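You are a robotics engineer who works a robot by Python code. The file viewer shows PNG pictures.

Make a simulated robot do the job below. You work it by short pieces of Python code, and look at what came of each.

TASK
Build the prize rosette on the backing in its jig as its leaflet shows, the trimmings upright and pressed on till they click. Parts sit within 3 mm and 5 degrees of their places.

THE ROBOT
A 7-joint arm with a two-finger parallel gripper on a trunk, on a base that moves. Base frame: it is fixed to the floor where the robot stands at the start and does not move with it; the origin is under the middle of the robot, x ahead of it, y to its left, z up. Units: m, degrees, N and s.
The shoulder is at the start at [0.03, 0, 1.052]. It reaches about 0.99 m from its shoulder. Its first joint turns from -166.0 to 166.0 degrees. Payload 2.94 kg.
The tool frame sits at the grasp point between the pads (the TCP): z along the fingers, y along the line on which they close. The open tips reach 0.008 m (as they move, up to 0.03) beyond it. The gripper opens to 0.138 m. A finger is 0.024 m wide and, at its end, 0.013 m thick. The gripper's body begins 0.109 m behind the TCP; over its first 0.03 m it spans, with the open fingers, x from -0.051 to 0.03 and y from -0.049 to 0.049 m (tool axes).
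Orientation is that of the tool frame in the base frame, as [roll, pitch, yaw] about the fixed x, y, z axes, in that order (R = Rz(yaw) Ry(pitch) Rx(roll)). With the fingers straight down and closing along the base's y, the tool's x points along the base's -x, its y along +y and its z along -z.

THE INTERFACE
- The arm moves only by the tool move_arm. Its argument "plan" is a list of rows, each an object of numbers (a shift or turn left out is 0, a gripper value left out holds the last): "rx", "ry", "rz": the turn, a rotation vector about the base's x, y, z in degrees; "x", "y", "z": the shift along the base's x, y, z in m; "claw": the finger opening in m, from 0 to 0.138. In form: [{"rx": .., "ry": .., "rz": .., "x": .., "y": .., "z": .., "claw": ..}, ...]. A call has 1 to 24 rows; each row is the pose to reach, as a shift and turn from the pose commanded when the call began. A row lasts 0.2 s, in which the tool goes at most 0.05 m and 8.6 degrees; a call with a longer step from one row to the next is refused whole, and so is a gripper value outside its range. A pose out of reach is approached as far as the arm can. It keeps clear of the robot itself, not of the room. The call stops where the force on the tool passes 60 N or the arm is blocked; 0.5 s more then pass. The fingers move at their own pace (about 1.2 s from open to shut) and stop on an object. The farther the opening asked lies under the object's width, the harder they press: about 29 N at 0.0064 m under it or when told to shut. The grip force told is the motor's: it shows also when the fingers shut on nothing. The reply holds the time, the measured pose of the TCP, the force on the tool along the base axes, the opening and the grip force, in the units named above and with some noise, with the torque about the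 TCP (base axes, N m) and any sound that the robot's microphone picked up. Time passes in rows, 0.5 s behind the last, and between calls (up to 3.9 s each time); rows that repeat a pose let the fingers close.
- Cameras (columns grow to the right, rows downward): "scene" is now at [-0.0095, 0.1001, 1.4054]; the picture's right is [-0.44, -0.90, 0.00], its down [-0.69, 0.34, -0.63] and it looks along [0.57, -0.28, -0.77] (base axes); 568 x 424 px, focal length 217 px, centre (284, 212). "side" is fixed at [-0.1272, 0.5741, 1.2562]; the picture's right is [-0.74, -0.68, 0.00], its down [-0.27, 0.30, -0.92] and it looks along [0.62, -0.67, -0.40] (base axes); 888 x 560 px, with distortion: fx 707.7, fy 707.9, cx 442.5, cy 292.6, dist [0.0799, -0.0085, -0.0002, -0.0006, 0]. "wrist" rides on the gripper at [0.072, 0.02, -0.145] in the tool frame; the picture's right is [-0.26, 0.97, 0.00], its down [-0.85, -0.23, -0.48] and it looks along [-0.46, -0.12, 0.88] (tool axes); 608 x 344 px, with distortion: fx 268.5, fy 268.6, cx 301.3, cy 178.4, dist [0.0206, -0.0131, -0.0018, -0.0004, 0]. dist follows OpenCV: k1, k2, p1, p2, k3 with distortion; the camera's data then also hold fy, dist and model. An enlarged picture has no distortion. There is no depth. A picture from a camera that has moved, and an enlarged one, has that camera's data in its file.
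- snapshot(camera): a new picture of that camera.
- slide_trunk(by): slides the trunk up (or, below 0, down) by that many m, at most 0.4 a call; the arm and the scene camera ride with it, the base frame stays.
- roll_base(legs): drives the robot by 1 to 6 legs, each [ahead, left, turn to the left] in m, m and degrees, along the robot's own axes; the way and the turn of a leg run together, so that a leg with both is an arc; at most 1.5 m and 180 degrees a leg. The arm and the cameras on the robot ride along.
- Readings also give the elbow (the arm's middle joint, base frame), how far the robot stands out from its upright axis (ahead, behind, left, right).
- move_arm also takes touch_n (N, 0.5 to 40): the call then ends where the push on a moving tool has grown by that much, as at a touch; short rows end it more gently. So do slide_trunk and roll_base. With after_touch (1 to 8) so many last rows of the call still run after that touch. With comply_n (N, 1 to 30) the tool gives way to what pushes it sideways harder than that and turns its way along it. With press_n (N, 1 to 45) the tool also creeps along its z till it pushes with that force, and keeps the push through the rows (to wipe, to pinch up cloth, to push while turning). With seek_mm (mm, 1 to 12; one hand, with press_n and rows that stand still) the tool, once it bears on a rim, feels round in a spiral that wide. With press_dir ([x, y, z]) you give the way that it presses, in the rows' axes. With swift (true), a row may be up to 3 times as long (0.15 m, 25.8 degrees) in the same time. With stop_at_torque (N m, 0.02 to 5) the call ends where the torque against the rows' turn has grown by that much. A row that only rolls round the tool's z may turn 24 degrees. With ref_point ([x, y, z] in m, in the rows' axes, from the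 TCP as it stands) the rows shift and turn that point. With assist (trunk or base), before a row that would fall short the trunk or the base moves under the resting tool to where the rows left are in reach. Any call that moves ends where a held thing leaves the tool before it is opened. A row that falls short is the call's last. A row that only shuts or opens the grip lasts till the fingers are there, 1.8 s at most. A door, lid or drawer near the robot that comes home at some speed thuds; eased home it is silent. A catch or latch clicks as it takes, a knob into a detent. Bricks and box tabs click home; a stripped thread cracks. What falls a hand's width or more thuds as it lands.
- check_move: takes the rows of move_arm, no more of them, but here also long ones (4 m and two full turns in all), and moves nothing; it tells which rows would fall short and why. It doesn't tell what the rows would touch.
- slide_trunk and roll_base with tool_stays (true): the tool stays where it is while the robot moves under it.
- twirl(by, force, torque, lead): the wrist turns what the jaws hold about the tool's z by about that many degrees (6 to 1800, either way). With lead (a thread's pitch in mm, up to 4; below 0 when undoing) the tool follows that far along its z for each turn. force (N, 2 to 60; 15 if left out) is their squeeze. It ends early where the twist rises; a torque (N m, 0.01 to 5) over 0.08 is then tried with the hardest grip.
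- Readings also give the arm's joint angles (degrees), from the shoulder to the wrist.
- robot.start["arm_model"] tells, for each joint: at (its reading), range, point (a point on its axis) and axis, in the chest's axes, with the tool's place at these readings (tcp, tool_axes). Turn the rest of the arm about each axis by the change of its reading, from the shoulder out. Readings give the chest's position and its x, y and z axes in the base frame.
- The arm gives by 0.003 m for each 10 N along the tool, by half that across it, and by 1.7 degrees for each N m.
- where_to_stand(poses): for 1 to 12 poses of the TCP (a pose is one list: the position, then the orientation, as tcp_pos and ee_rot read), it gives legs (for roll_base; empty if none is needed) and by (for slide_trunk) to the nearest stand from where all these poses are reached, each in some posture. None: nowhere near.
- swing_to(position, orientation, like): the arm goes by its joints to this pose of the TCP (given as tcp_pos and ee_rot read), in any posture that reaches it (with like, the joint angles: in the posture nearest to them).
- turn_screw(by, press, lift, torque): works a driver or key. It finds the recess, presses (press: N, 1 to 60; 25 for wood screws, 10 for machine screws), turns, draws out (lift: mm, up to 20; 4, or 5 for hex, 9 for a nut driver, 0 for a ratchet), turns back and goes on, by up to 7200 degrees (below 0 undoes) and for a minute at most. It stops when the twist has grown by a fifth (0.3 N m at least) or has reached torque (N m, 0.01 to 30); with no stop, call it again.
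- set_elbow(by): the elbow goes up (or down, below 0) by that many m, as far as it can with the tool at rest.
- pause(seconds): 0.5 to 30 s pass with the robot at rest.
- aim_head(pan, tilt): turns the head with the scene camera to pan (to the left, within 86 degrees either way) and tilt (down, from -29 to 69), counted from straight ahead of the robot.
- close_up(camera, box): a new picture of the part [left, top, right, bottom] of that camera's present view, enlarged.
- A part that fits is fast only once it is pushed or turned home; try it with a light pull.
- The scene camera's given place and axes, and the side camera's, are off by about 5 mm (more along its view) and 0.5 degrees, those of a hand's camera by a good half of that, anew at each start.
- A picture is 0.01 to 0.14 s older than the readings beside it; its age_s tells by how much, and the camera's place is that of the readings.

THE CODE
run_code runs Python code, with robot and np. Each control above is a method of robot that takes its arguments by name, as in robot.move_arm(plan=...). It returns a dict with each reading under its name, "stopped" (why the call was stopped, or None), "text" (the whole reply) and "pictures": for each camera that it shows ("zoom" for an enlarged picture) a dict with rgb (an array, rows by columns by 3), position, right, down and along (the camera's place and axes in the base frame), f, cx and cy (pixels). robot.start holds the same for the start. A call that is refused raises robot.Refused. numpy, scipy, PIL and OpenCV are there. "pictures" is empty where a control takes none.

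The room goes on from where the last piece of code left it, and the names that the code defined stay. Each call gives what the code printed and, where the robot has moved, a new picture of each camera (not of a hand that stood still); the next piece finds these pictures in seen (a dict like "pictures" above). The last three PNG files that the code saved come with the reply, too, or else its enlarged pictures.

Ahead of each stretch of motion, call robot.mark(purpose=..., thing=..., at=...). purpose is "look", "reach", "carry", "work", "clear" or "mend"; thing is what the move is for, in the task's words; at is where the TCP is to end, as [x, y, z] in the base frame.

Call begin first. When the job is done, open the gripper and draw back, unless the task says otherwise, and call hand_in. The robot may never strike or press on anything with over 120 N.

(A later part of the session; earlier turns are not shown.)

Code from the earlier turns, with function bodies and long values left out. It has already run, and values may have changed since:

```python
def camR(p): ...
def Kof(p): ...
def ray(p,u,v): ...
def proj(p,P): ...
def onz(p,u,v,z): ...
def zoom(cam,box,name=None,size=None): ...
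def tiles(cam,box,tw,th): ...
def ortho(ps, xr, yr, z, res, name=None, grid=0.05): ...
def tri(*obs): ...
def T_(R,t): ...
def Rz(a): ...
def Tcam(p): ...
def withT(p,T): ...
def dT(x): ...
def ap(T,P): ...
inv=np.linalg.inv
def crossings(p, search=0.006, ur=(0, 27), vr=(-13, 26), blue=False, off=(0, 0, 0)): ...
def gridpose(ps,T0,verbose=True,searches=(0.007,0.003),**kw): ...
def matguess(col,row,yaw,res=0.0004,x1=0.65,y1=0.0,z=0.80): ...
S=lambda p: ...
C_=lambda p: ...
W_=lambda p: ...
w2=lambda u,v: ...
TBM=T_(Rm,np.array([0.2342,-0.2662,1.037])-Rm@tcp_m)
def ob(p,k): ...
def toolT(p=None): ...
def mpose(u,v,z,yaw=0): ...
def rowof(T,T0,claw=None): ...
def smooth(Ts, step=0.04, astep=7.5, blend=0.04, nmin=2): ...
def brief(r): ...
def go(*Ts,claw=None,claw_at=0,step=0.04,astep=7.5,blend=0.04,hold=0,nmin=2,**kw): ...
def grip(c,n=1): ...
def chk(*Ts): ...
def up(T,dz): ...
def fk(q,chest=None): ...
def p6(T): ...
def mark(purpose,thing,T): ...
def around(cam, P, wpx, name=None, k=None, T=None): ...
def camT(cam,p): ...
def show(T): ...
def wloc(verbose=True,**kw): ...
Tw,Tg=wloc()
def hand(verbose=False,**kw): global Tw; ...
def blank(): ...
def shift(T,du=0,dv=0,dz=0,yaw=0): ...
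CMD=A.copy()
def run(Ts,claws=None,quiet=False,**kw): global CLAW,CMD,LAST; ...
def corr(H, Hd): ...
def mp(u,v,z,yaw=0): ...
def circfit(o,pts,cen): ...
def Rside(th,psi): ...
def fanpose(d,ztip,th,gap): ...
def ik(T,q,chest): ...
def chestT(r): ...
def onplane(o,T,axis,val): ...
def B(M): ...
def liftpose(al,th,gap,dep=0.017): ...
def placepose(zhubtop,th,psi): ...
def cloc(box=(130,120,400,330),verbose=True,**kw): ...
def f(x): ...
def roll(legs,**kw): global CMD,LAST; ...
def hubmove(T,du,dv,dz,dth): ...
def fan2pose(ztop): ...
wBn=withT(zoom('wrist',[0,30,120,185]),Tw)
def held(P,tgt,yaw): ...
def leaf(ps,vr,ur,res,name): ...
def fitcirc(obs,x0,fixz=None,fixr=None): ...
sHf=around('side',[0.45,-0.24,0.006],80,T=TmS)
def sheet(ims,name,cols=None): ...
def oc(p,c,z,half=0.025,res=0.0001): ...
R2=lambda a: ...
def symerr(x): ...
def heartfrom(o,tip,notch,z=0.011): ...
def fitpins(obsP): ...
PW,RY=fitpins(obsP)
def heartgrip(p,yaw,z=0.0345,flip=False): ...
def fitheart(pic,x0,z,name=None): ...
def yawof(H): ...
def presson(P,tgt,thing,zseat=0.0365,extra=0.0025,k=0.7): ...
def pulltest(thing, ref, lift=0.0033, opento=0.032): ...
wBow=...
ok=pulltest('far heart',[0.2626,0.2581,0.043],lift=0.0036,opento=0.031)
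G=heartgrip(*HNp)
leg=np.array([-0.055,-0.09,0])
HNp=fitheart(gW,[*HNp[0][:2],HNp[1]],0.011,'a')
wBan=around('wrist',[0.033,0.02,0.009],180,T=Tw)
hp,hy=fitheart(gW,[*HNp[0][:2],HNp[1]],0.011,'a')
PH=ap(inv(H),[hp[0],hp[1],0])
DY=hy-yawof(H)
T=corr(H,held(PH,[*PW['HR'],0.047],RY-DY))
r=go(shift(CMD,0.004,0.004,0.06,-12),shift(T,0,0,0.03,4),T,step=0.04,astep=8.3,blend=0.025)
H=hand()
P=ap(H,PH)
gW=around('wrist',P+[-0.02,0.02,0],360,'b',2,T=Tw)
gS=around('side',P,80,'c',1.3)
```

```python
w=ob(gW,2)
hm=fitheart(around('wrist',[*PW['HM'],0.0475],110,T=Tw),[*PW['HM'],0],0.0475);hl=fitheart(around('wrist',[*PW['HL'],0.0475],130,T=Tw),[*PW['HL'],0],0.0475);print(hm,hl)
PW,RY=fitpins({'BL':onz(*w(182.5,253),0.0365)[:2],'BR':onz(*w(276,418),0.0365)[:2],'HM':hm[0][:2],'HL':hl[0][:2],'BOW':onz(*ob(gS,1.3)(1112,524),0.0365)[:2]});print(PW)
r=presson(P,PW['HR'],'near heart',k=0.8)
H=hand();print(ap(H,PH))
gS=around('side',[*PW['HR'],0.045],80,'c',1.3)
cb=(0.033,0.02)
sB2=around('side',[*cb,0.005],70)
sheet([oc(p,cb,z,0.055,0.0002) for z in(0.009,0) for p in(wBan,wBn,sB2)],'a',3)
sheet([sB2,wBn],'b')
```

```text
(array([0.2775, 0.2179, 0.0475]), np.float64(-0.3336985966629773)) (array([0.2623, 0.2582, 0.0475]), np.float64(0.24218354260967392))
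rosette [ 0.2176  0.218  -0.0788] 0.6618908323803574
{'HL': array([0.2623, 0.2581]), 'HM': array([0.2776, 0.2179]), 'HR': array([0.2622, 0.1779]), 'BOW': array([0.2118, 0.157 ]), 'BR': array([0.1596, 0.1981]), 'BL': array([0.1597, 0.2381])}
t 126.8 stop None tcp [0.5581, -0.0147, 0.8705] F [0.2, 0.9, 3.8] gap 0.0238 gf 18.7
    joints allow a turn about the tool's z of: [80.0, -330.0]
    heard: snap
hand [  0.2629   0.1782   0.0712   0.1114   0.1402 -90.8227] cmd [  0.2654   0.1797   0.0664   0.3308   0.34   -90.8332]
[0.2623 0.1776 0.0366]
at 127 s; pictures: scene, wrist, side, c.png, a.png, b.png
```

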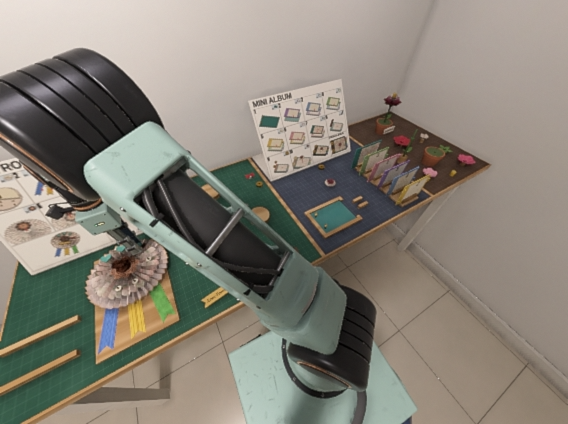

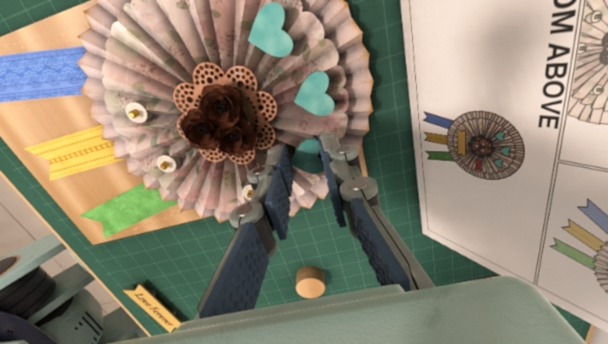

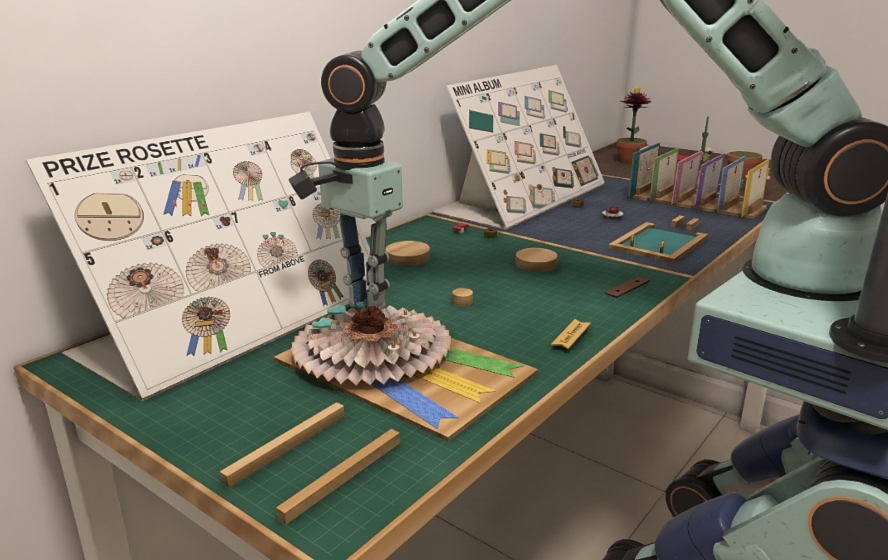

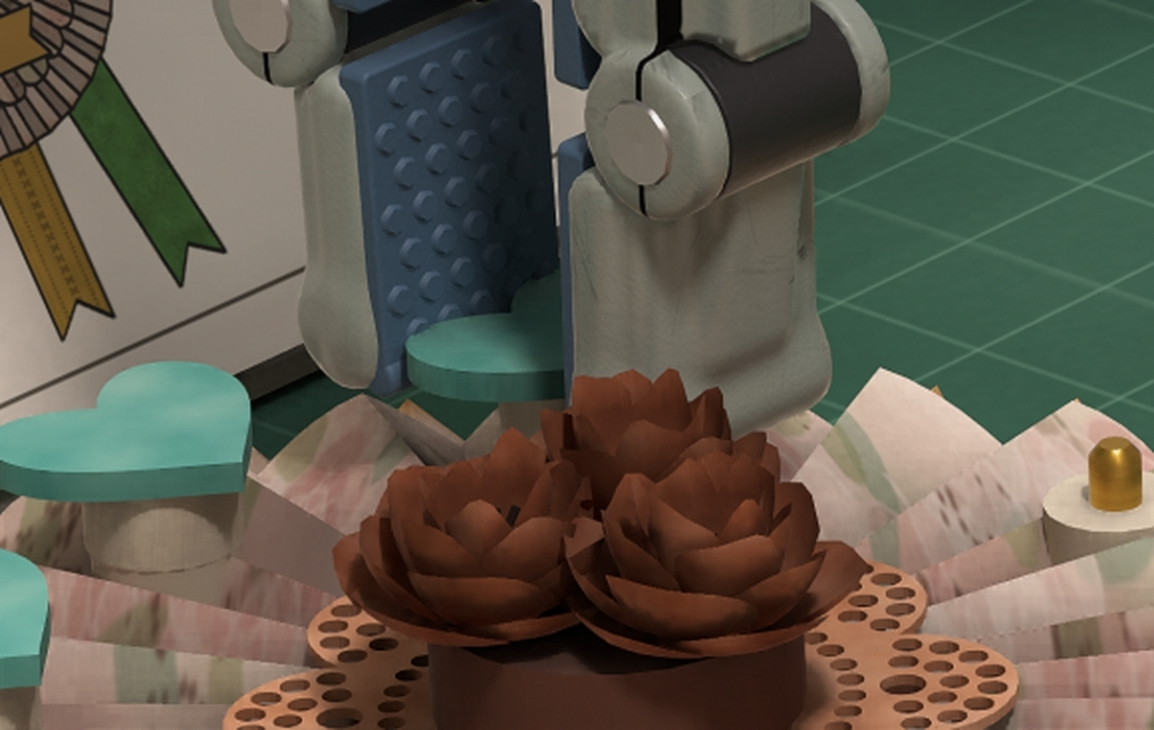

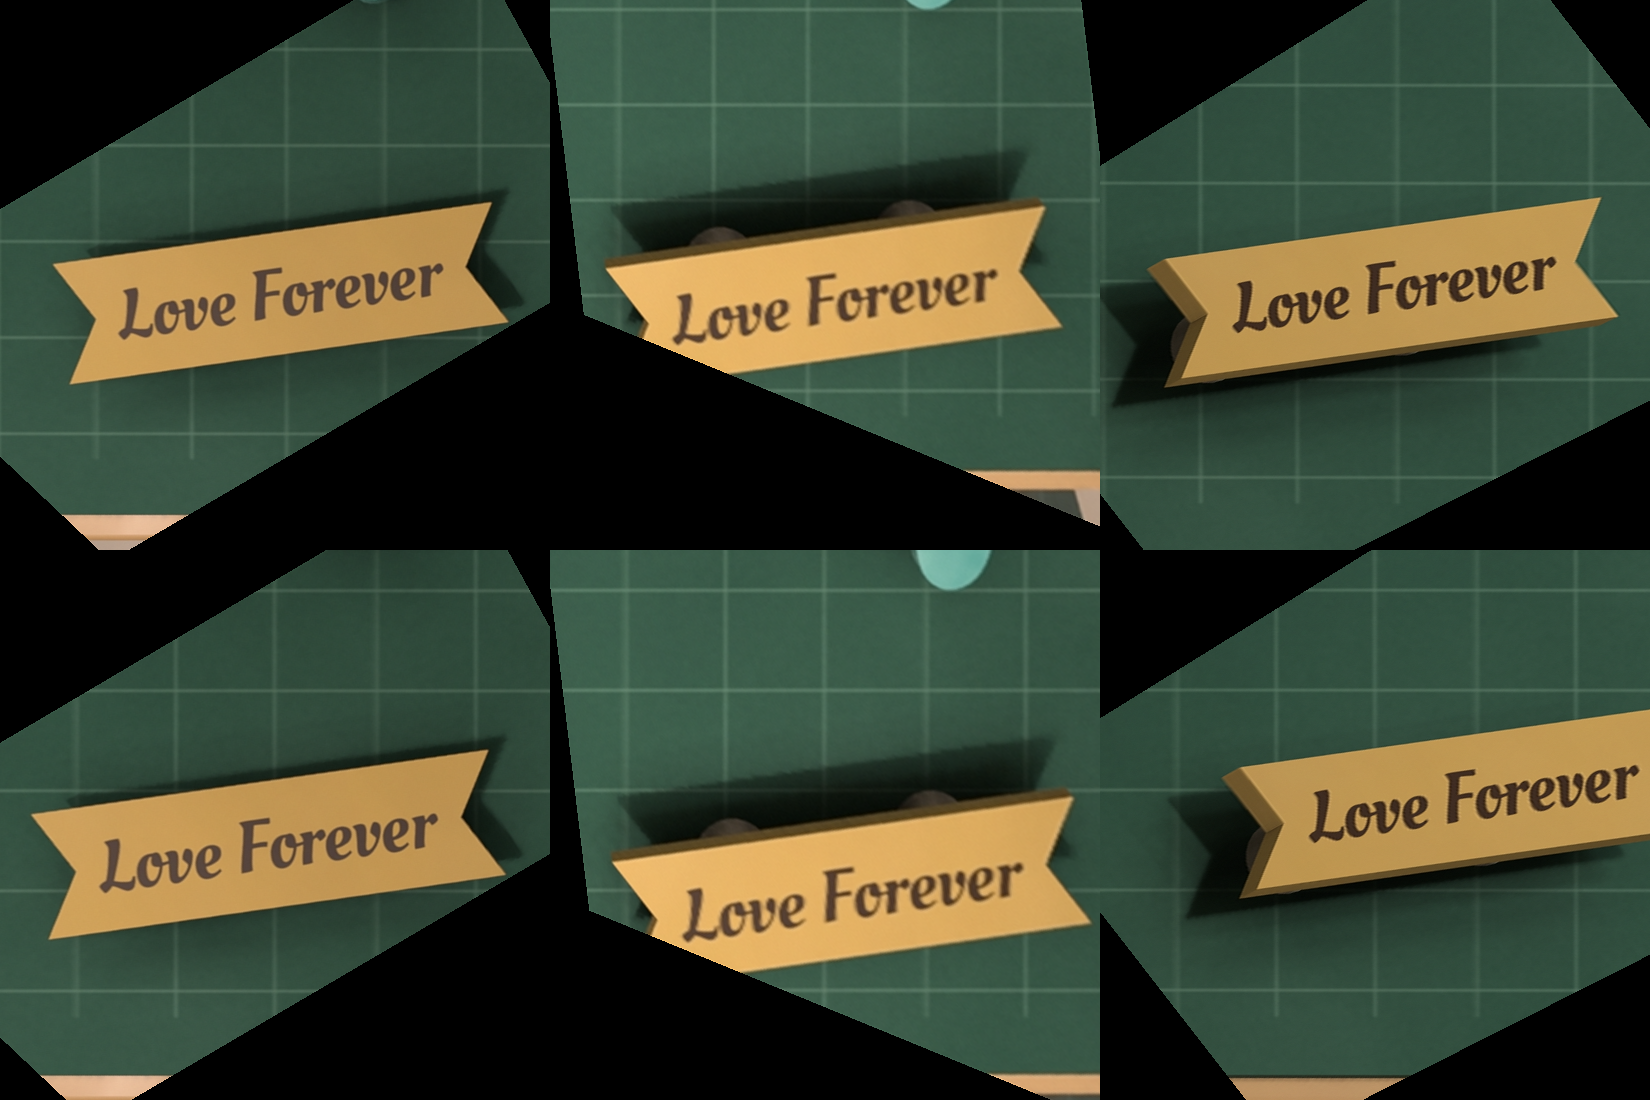

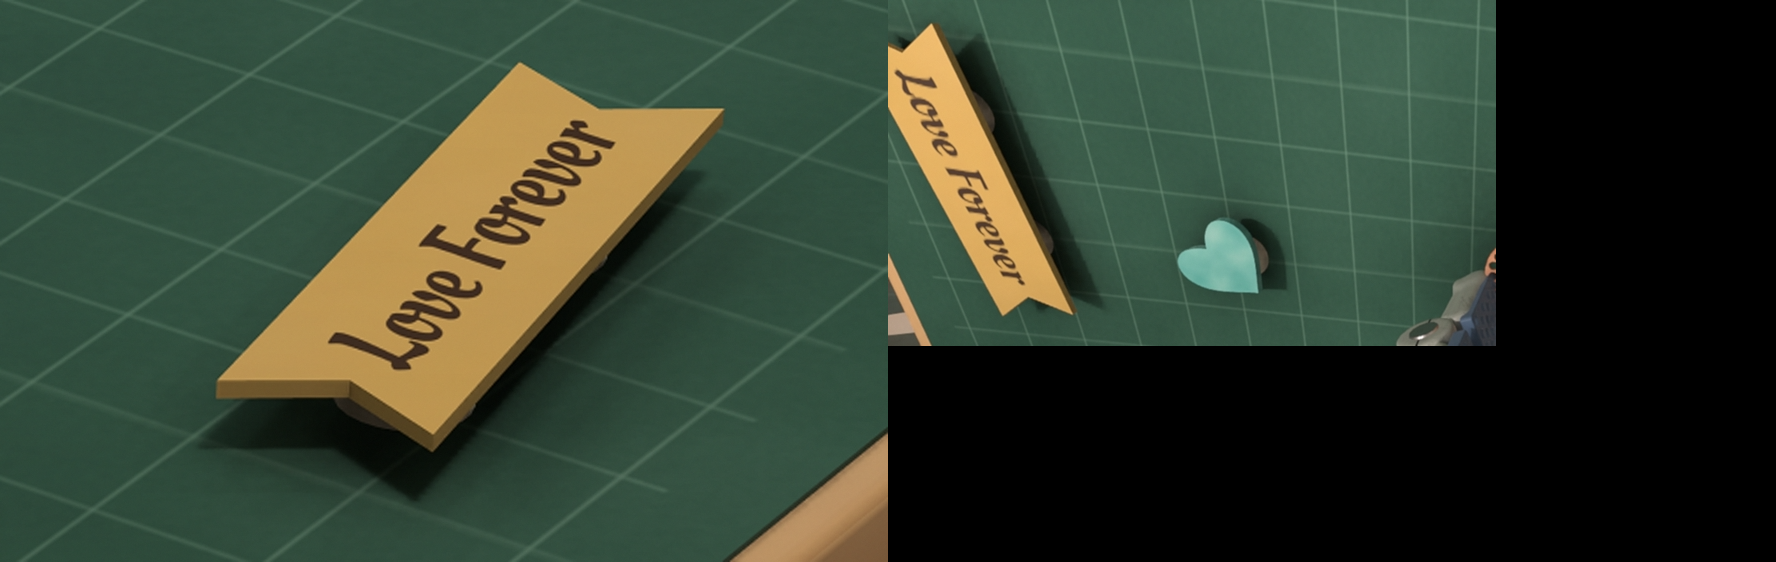

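```python
ok=pulltest('near heart',[0.228,0.160,0.034],lift=0.0036,opento=0.031)
assert ok
G=mp(0.0295,0.0186,0.0345,8.06-90)
T=corr(H,up(G,0.016))
mark('reach','banner',TBM@G)
path=smooth([CMD,up(CMD,0.04),up(T,0.045),T],0.04,7.5,0.015)
t=robot.check_move(plan=[rowof(P,CMD) for P in path+[up(T,-0.016)]])['text'];print(len(path),t);assert 'every row' in t
cl=[None]*len(path);cl[5]=0.036
r=run(path,cl);print(r['joint angles'])
H=hand()
r=go(corr(H,G),step=0.01)
r=grip(0.0185,1)
H=hand()
gW=around('wrist',[0.0295,0.0186,0.0105],300,'b',2,T=Tw)
gS=around('side',[0.0295,0.0186,0.0105],80,'a',1.3)
```

```text
t 127.3 stop None tcp [0.558, -0.0148, 0.871] F [-0.1, 0.6, -0.9] gap 0.0238 gf 19.0
    joints allow a turn about the tool's z of: [80.0, -330.0]
fan rose mm 0.49 0.99
t 128.0 stop None tcp [0.5579, -0.0146, 0.8715] F [-0.1, -0.2, 1.0] gap 0.0308 gf 0.1
    joints allow a turn about the tool's z of: [80.0, -330.0]
12 every row is in reach
t 131.3 stop None tcp [0.3366, -0.1895, 0.8499] F [1.0, 0.7, -0.4] gap 0.0358 gf 0.1
    joints allow a turn about the tool's z of: [60.0, -290.0]
[-42.9, 7.1, -8.5, 142.2, 2.2, 31.2, 110.7]
hand [  0.0306   0.0188   0.0508  -0.4314   0.2719 -82.2039] cmd [  0.0319   0.0201   0.0485   0.1992   0.2118 -81.9507]
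t 132.6 stop None tcp [0.3357, -0.1887, 0.832] F [0.4, -0.2, -0.1] gap 0.0358 gf 0.0
    joints allow a turn about the tool's z of: [80.0, -350.0]
t 133.7 stop None tcp [0.3355, -0.1885, 0.8345] F [-1.3, 0.8, -0.8] gap 0.0239 gf 16.4
    mean force: [-0.09, -0.38, 0.7]
    joints allow a turn about the tool's z of: [80.0, -350.0]
hand [  0.0294   0.0192   0.0342   0.239   -0.1732 -81.7311] cmd [  0.0309   0.0199   0.0322   0.6296  -0.0594 -81.6847]
at 134 s; pictures: scene, wrist, side, c.png, b.png, a.png
```

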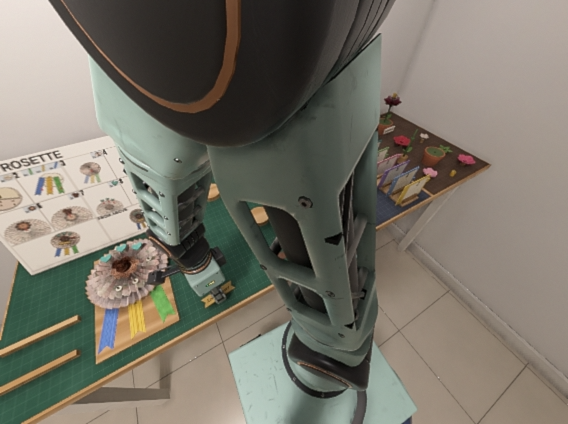

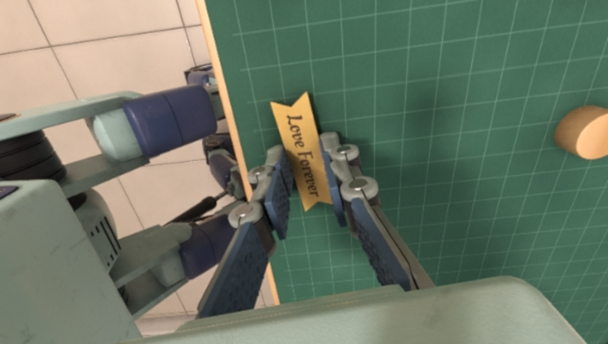

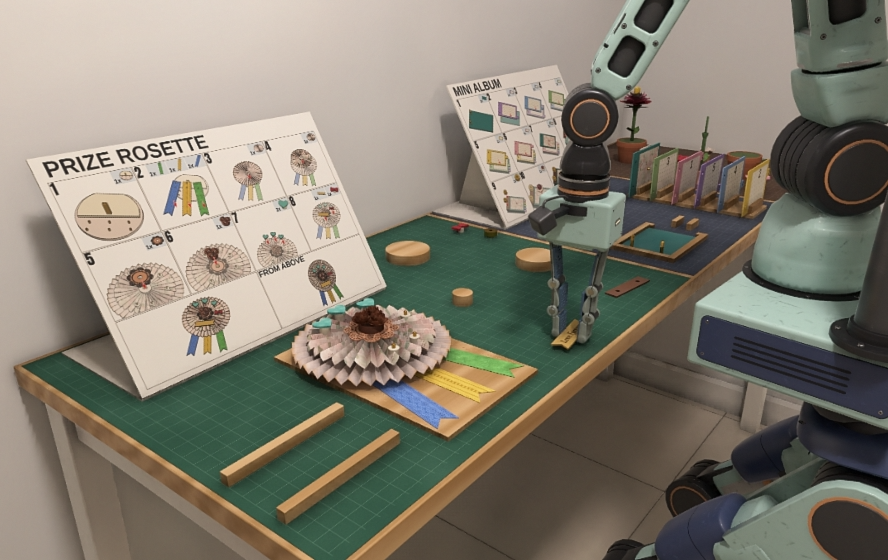

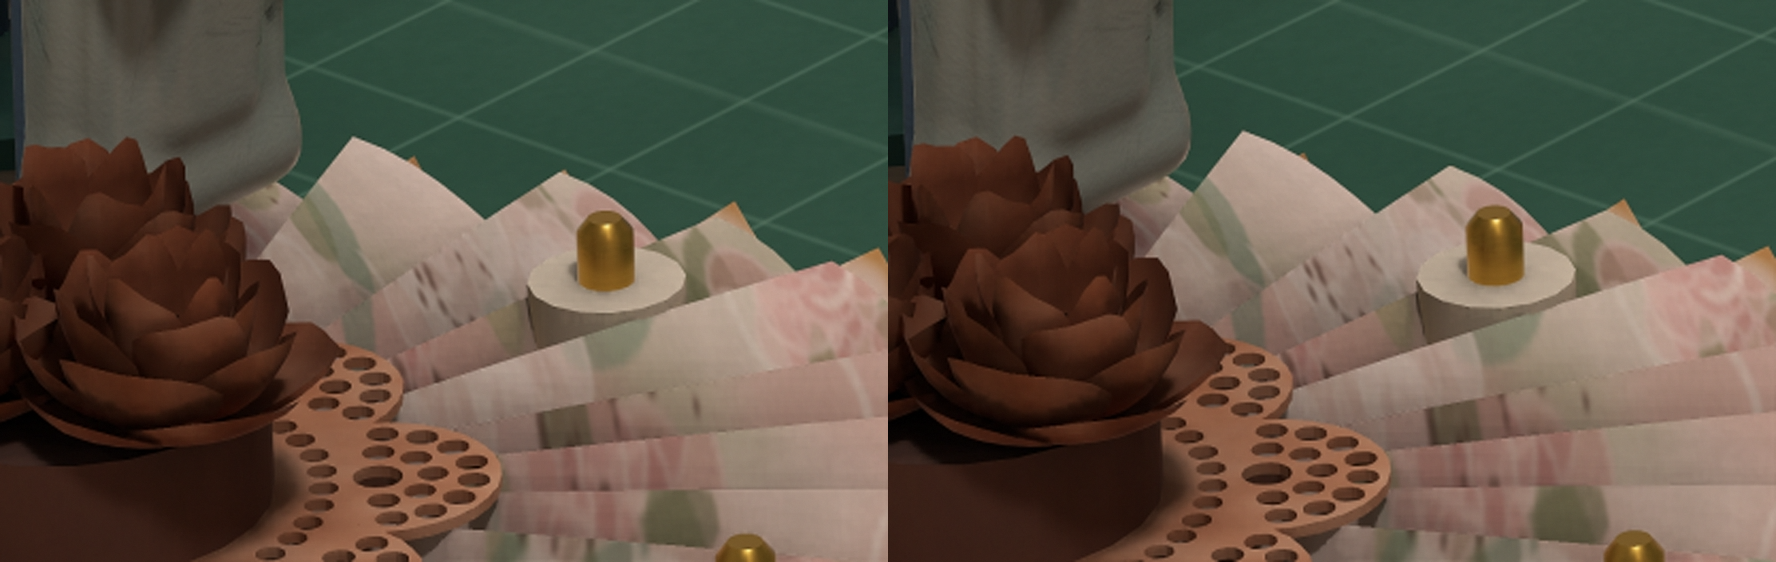

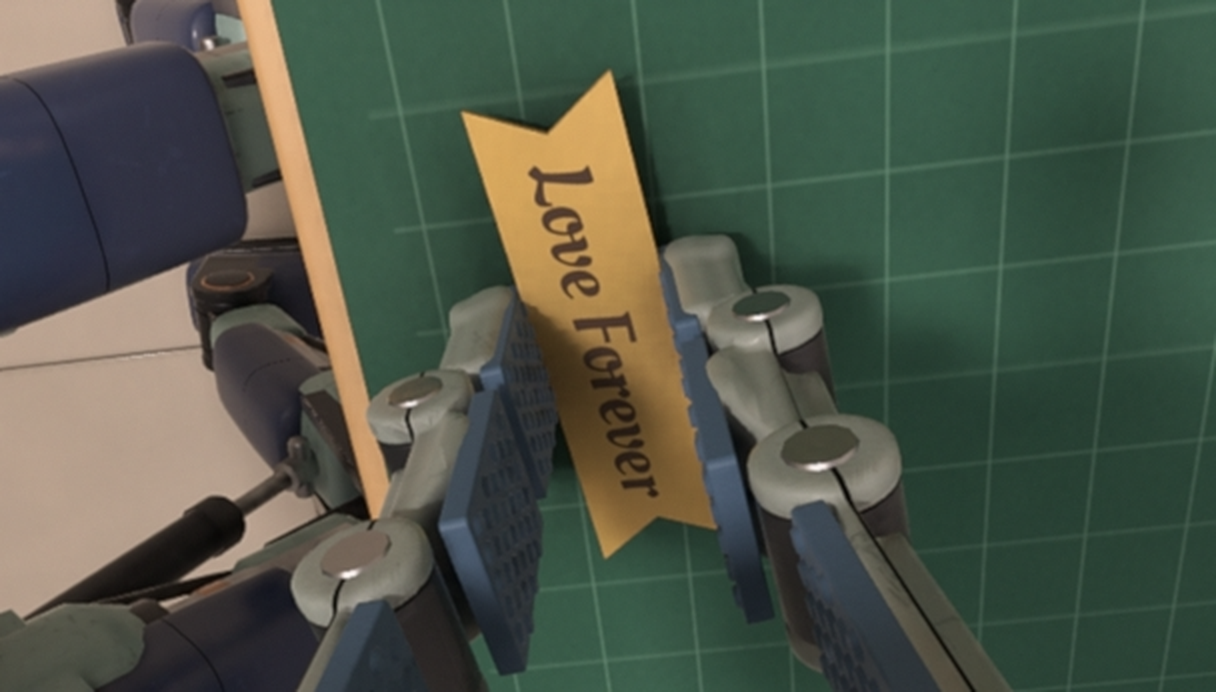

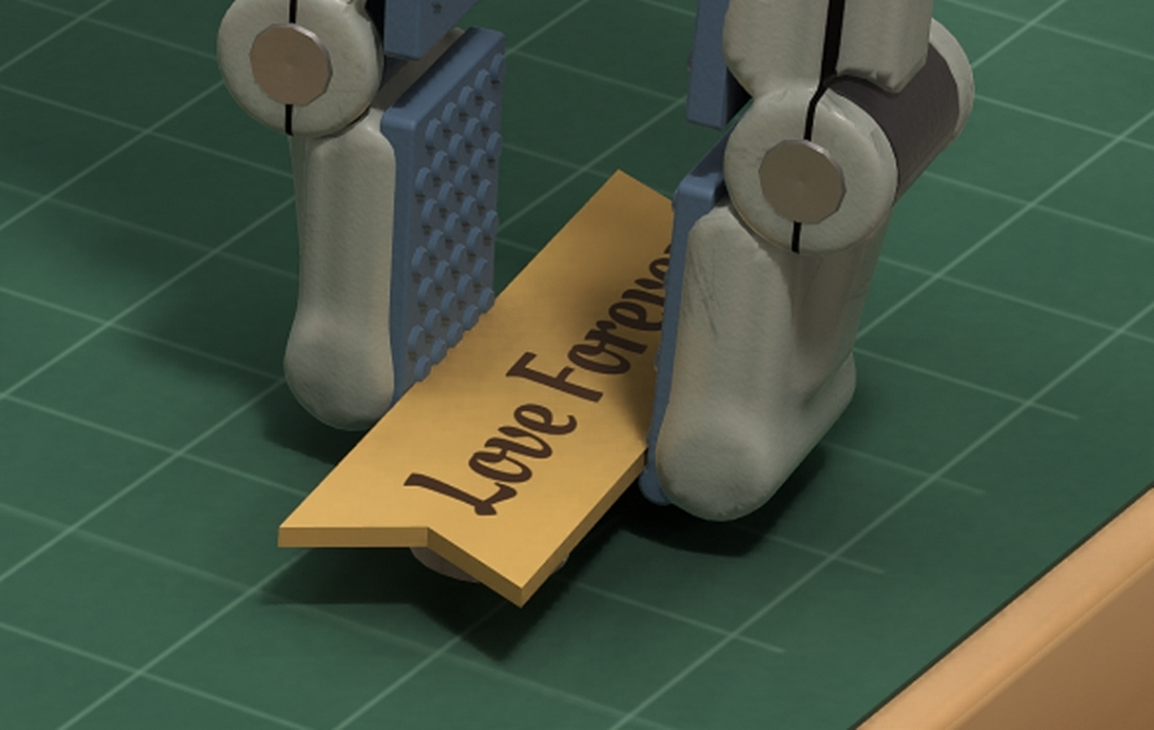

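```python
s=ob(gS,1.3);w=ob(gW,2)
Z=np.mean([tri(s(*a),w(*b))[0][2] for a,b in[((280,527),(611,68)),((428,526),(549,133)),((523,588),(462,111))]]);print(Z)
n1,n2=onz(*w(549,133),Z),onz(*w(657,517),Z);c1,c2=onz(*w(462,111),Z),onz(*w(606,559),Z)
cen=(n1+n2)/2;by=np.mean([np.degrees(np.arctan2(*(a-b)[1::-1]))-90 for a,b in[(n1,n2),(c1,c2)]]);print(cen,by)
PB=ap(inv(H),[cen[0],cen[1],0]);DY=by-yawof(H);RB=H[:3,:3].T@Rz(by);print(PB,DY)
tb=(PW['BL']+PW['BR'])/2
Rd=Rz(RY)@RB.T;Hd=T_(Rd,np.r_[tb,0.0468]-Rd@PB)
T=shift(corr(H,Hd),0.0005)
mark('carry','banner',up(T,-0.01))
r=go(shift(CMD,0.004,0.006,0.06),shift(T,-0.002,0,0.025),T,step=0.035,blend=0.02)
H=hand()
P=ap(H,PB);print(P,tb,yawof(H)+DY)
gW=around('wrist',P+[0.02,0,0],330,'b',2,T=Tw)
print({k:(proj(gW,np.r_[v,0.0365])*2).round(0) for k,v in PW.items()})
gS=around('side',P,100,'a',1.3);print({k:(proj(gS,np.r_[v,0.0365])*1.3).round(0) for k,v in PW.items()})
```

```text
0.010116854058742365
[0.0297 0.0187 0.0101] 7.938313912342281
[-0.0006  0.0001  0.0342] 89.6694944035312
t 136.3 stop None tcp [0.4529, 0.0172, 0.8806] F [0.2, 0.3, 0.5] gap 0.0239 gf 16.8
    joints allow a turn about the tool's z of: [80.0, -350.0]
hand [  0.1597   0.2185   0.0805   0.2629  -0.0404 -89.7966] cmd [  0.1613   0.2193   0.079    0.6353  -0.1052 -89.7017]
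[0.1599 0.218  0.0462] [0.1596 0.2181] -0.12698644905198364
{'HL': array([1010.,    4.]), 'HM': array([1096.,  201.]), 'HR': array([1018.,  402.]), 'BOW': array([793., 534.]), 'BR': array([529., 432.]), 'BL': array([480., 258.])}
{'HL': array([-330.,  313.]), 'HM': array([-168.,  155.]), 'HR': array([163.,  75.]), 'BOW': array([592., 126.]), 'BR': array([700., 376.]), 'BL': array([459., 510.])}
at 136 s; pictures: scene, wrist, side, b.png, a.png
```

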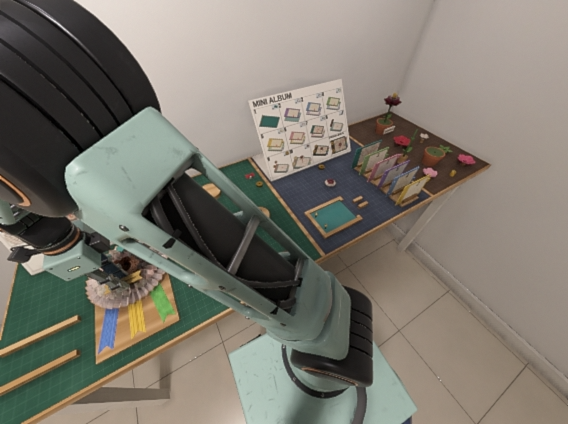

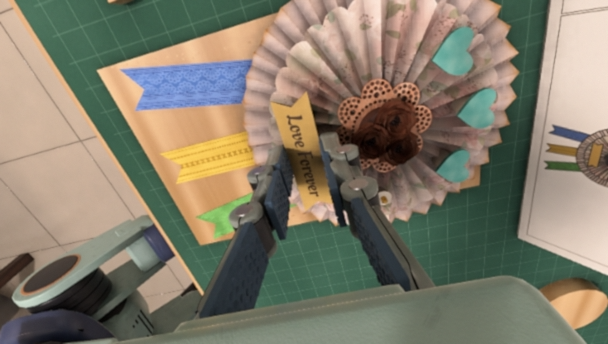

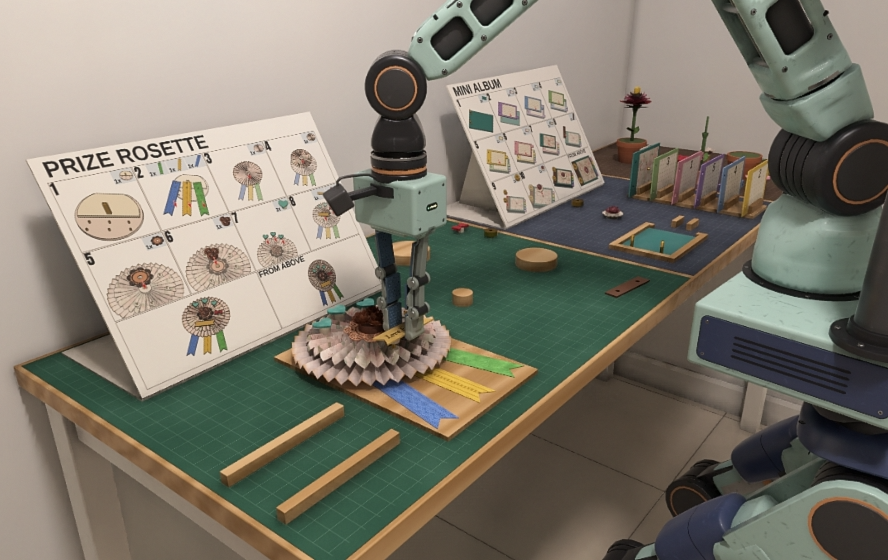

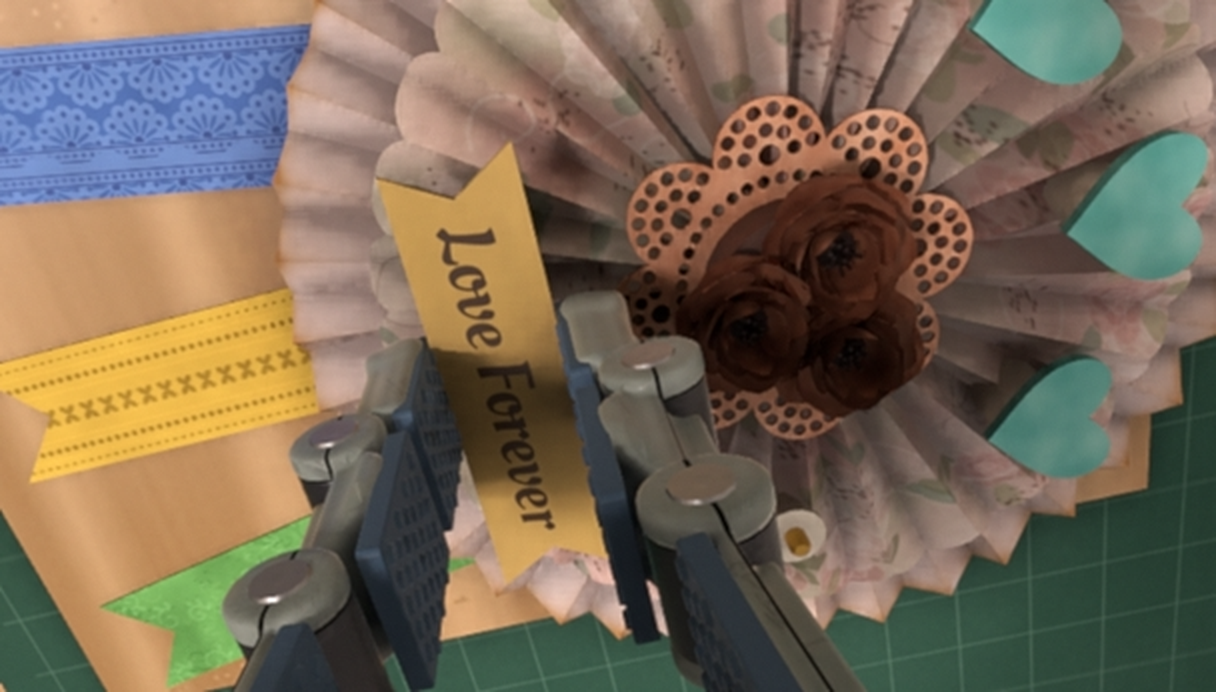

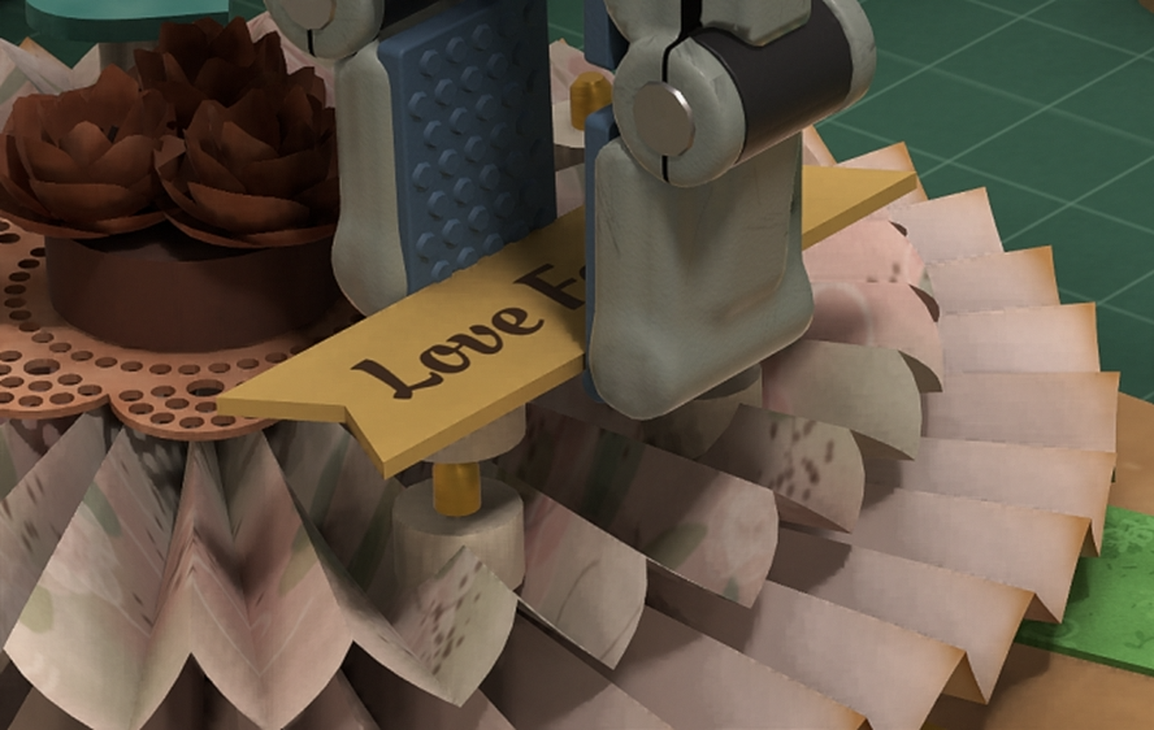

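```python
r=presson(P,tb,'banner',k=0.0,extra=0.003)
H=hand();print(ap(H,PB))
gS=around('side',[*tb,0.045],100,'a',1.3)
cbw=(0.4305,-0.2545)
sheet([oc(p,cbw,z) for z in(0.012,0.008) for p in(wBow,sHf)]+[oc(sHf,cbw,0)],'b',3)
```

```text
t 138.0 stop None tcp [0.4512, 0.0188, 0.8707] F [-0.9, -0.7, 6.3] gap 0.0239 gf 16.4
    joints allow a turn about the tool's z of: [80.0, -350.0]
    heard: snap
hand [  0.1598   0.2185   0.0712   0.4126  -0.1812 -89.7798] cmd [  0.1613   0.2193   0.0663   0.6353  -0.1052 -89.7017]
[0.1601 0.218  0.037 ]
at 138 s; pictures: scene, wrist, side, a.png, b.png
```

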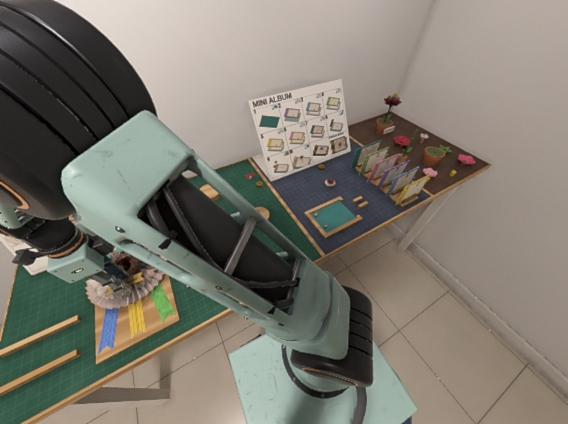

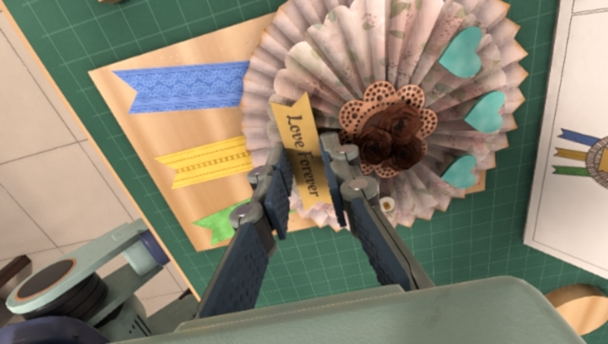

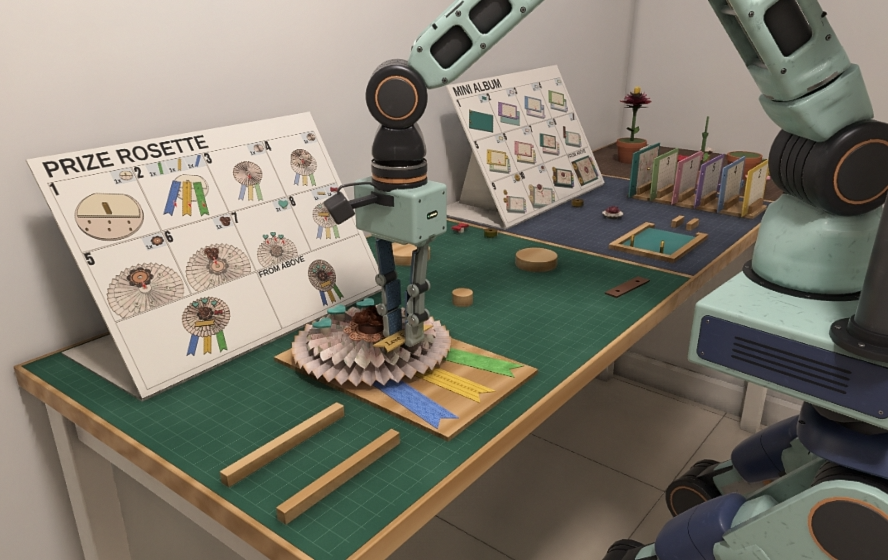

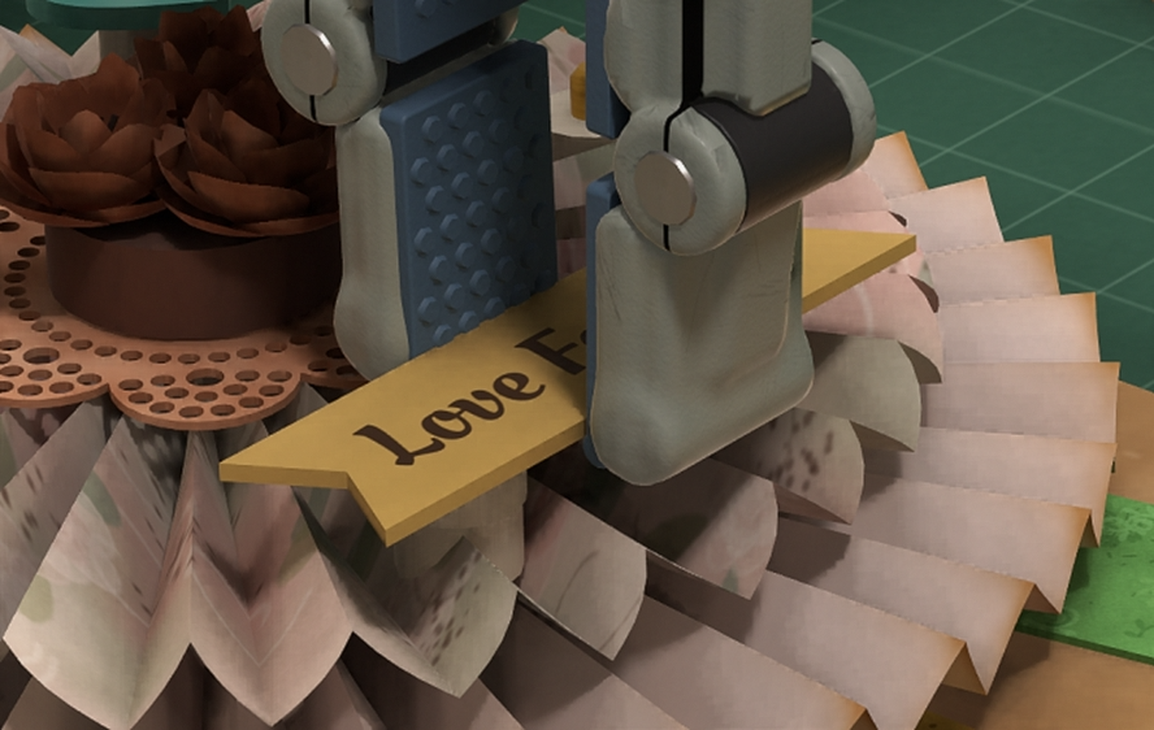

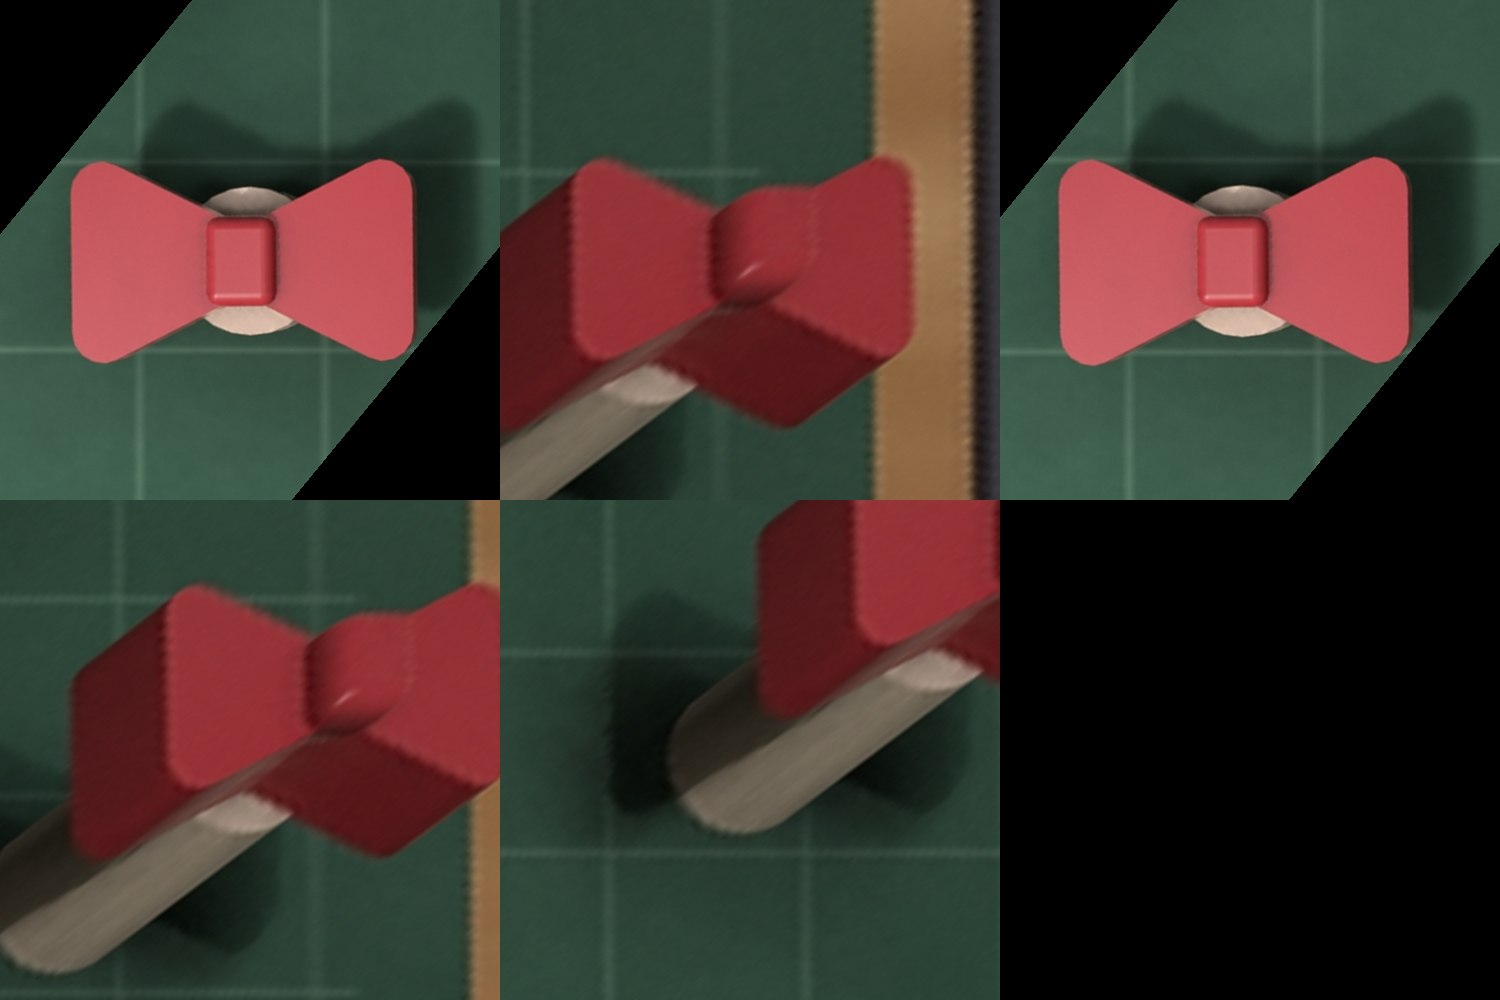

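```python
ok=pulltest('banner',[0.143,0.232,0.031],lift=0.0042,opento=0.030)
assert ok
BW=np.array([0.4294,-0.2537,0.012])
G=mp(BW[0],BW[1],0.0348,0.5)
T=corr(H,up(G,0.017));T[2,3]=TBM[2,3]+0.0348+0.017-0.001
mark('reach','bow',TBM@G)
path=smooth([CMD,up(CMD,0.045),shift(T,-0.035,0.06,0.045),up(T,0.025),T],0.04,7.5,0.018)
t=robot.check_move(plan=[rowof(P,CMD) for P in path+[up(T,-0.017)]])['text'];print(len(path),t);assert 'every row' in t
cl=[None]*len(path);cl[6]=0.045
r=run(path,cl);print(r['joint angles'])
H=hand()
gW=around('wrist',BW,160,'b',2,T=Tw)
gS=around('side',BW+[0,0,0.11],260,'a',1.3)
```

```text
t 138.6 stop None tcp [0.4526, 0.0189, 0.8714] F [0.7, 0.6, -0.7] gap 0.0239 gf 17.3
    joints allow a turn about the tool's z of: [80.0, -350.0]
fan rose mm 0.73 0.99
t 139.3 stop None tcp [0.4526, 0.0189, 0.8715] F [0.5, 1.0, 0.1] gap 0.0298 gf 0.0
    joints allow a turn about the tool's z of: [80.0, -350.0]
18 every row is in reach
t 143.3 stop None tcp [0.754, -0.4344, 0.852] F [-0.6, 0.4, -0.3] gap 0.0453 gf 0.0
    joints allow a turn about the tool's z of: [200.0, -180.0]
[9.9, 56.5, 6.2, 55.7, -5.7, 68.1, -8.9]
hand [ 0.4302 -0.2532  0.052  -0.0681  0.0314  0.466 ] cmd [ 0.431  -0.2529  0.0508  0.0929  0.1908  0.5772]
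at 143 s; pictures: scene, wrist, side, c.png, b.png, a.png
```

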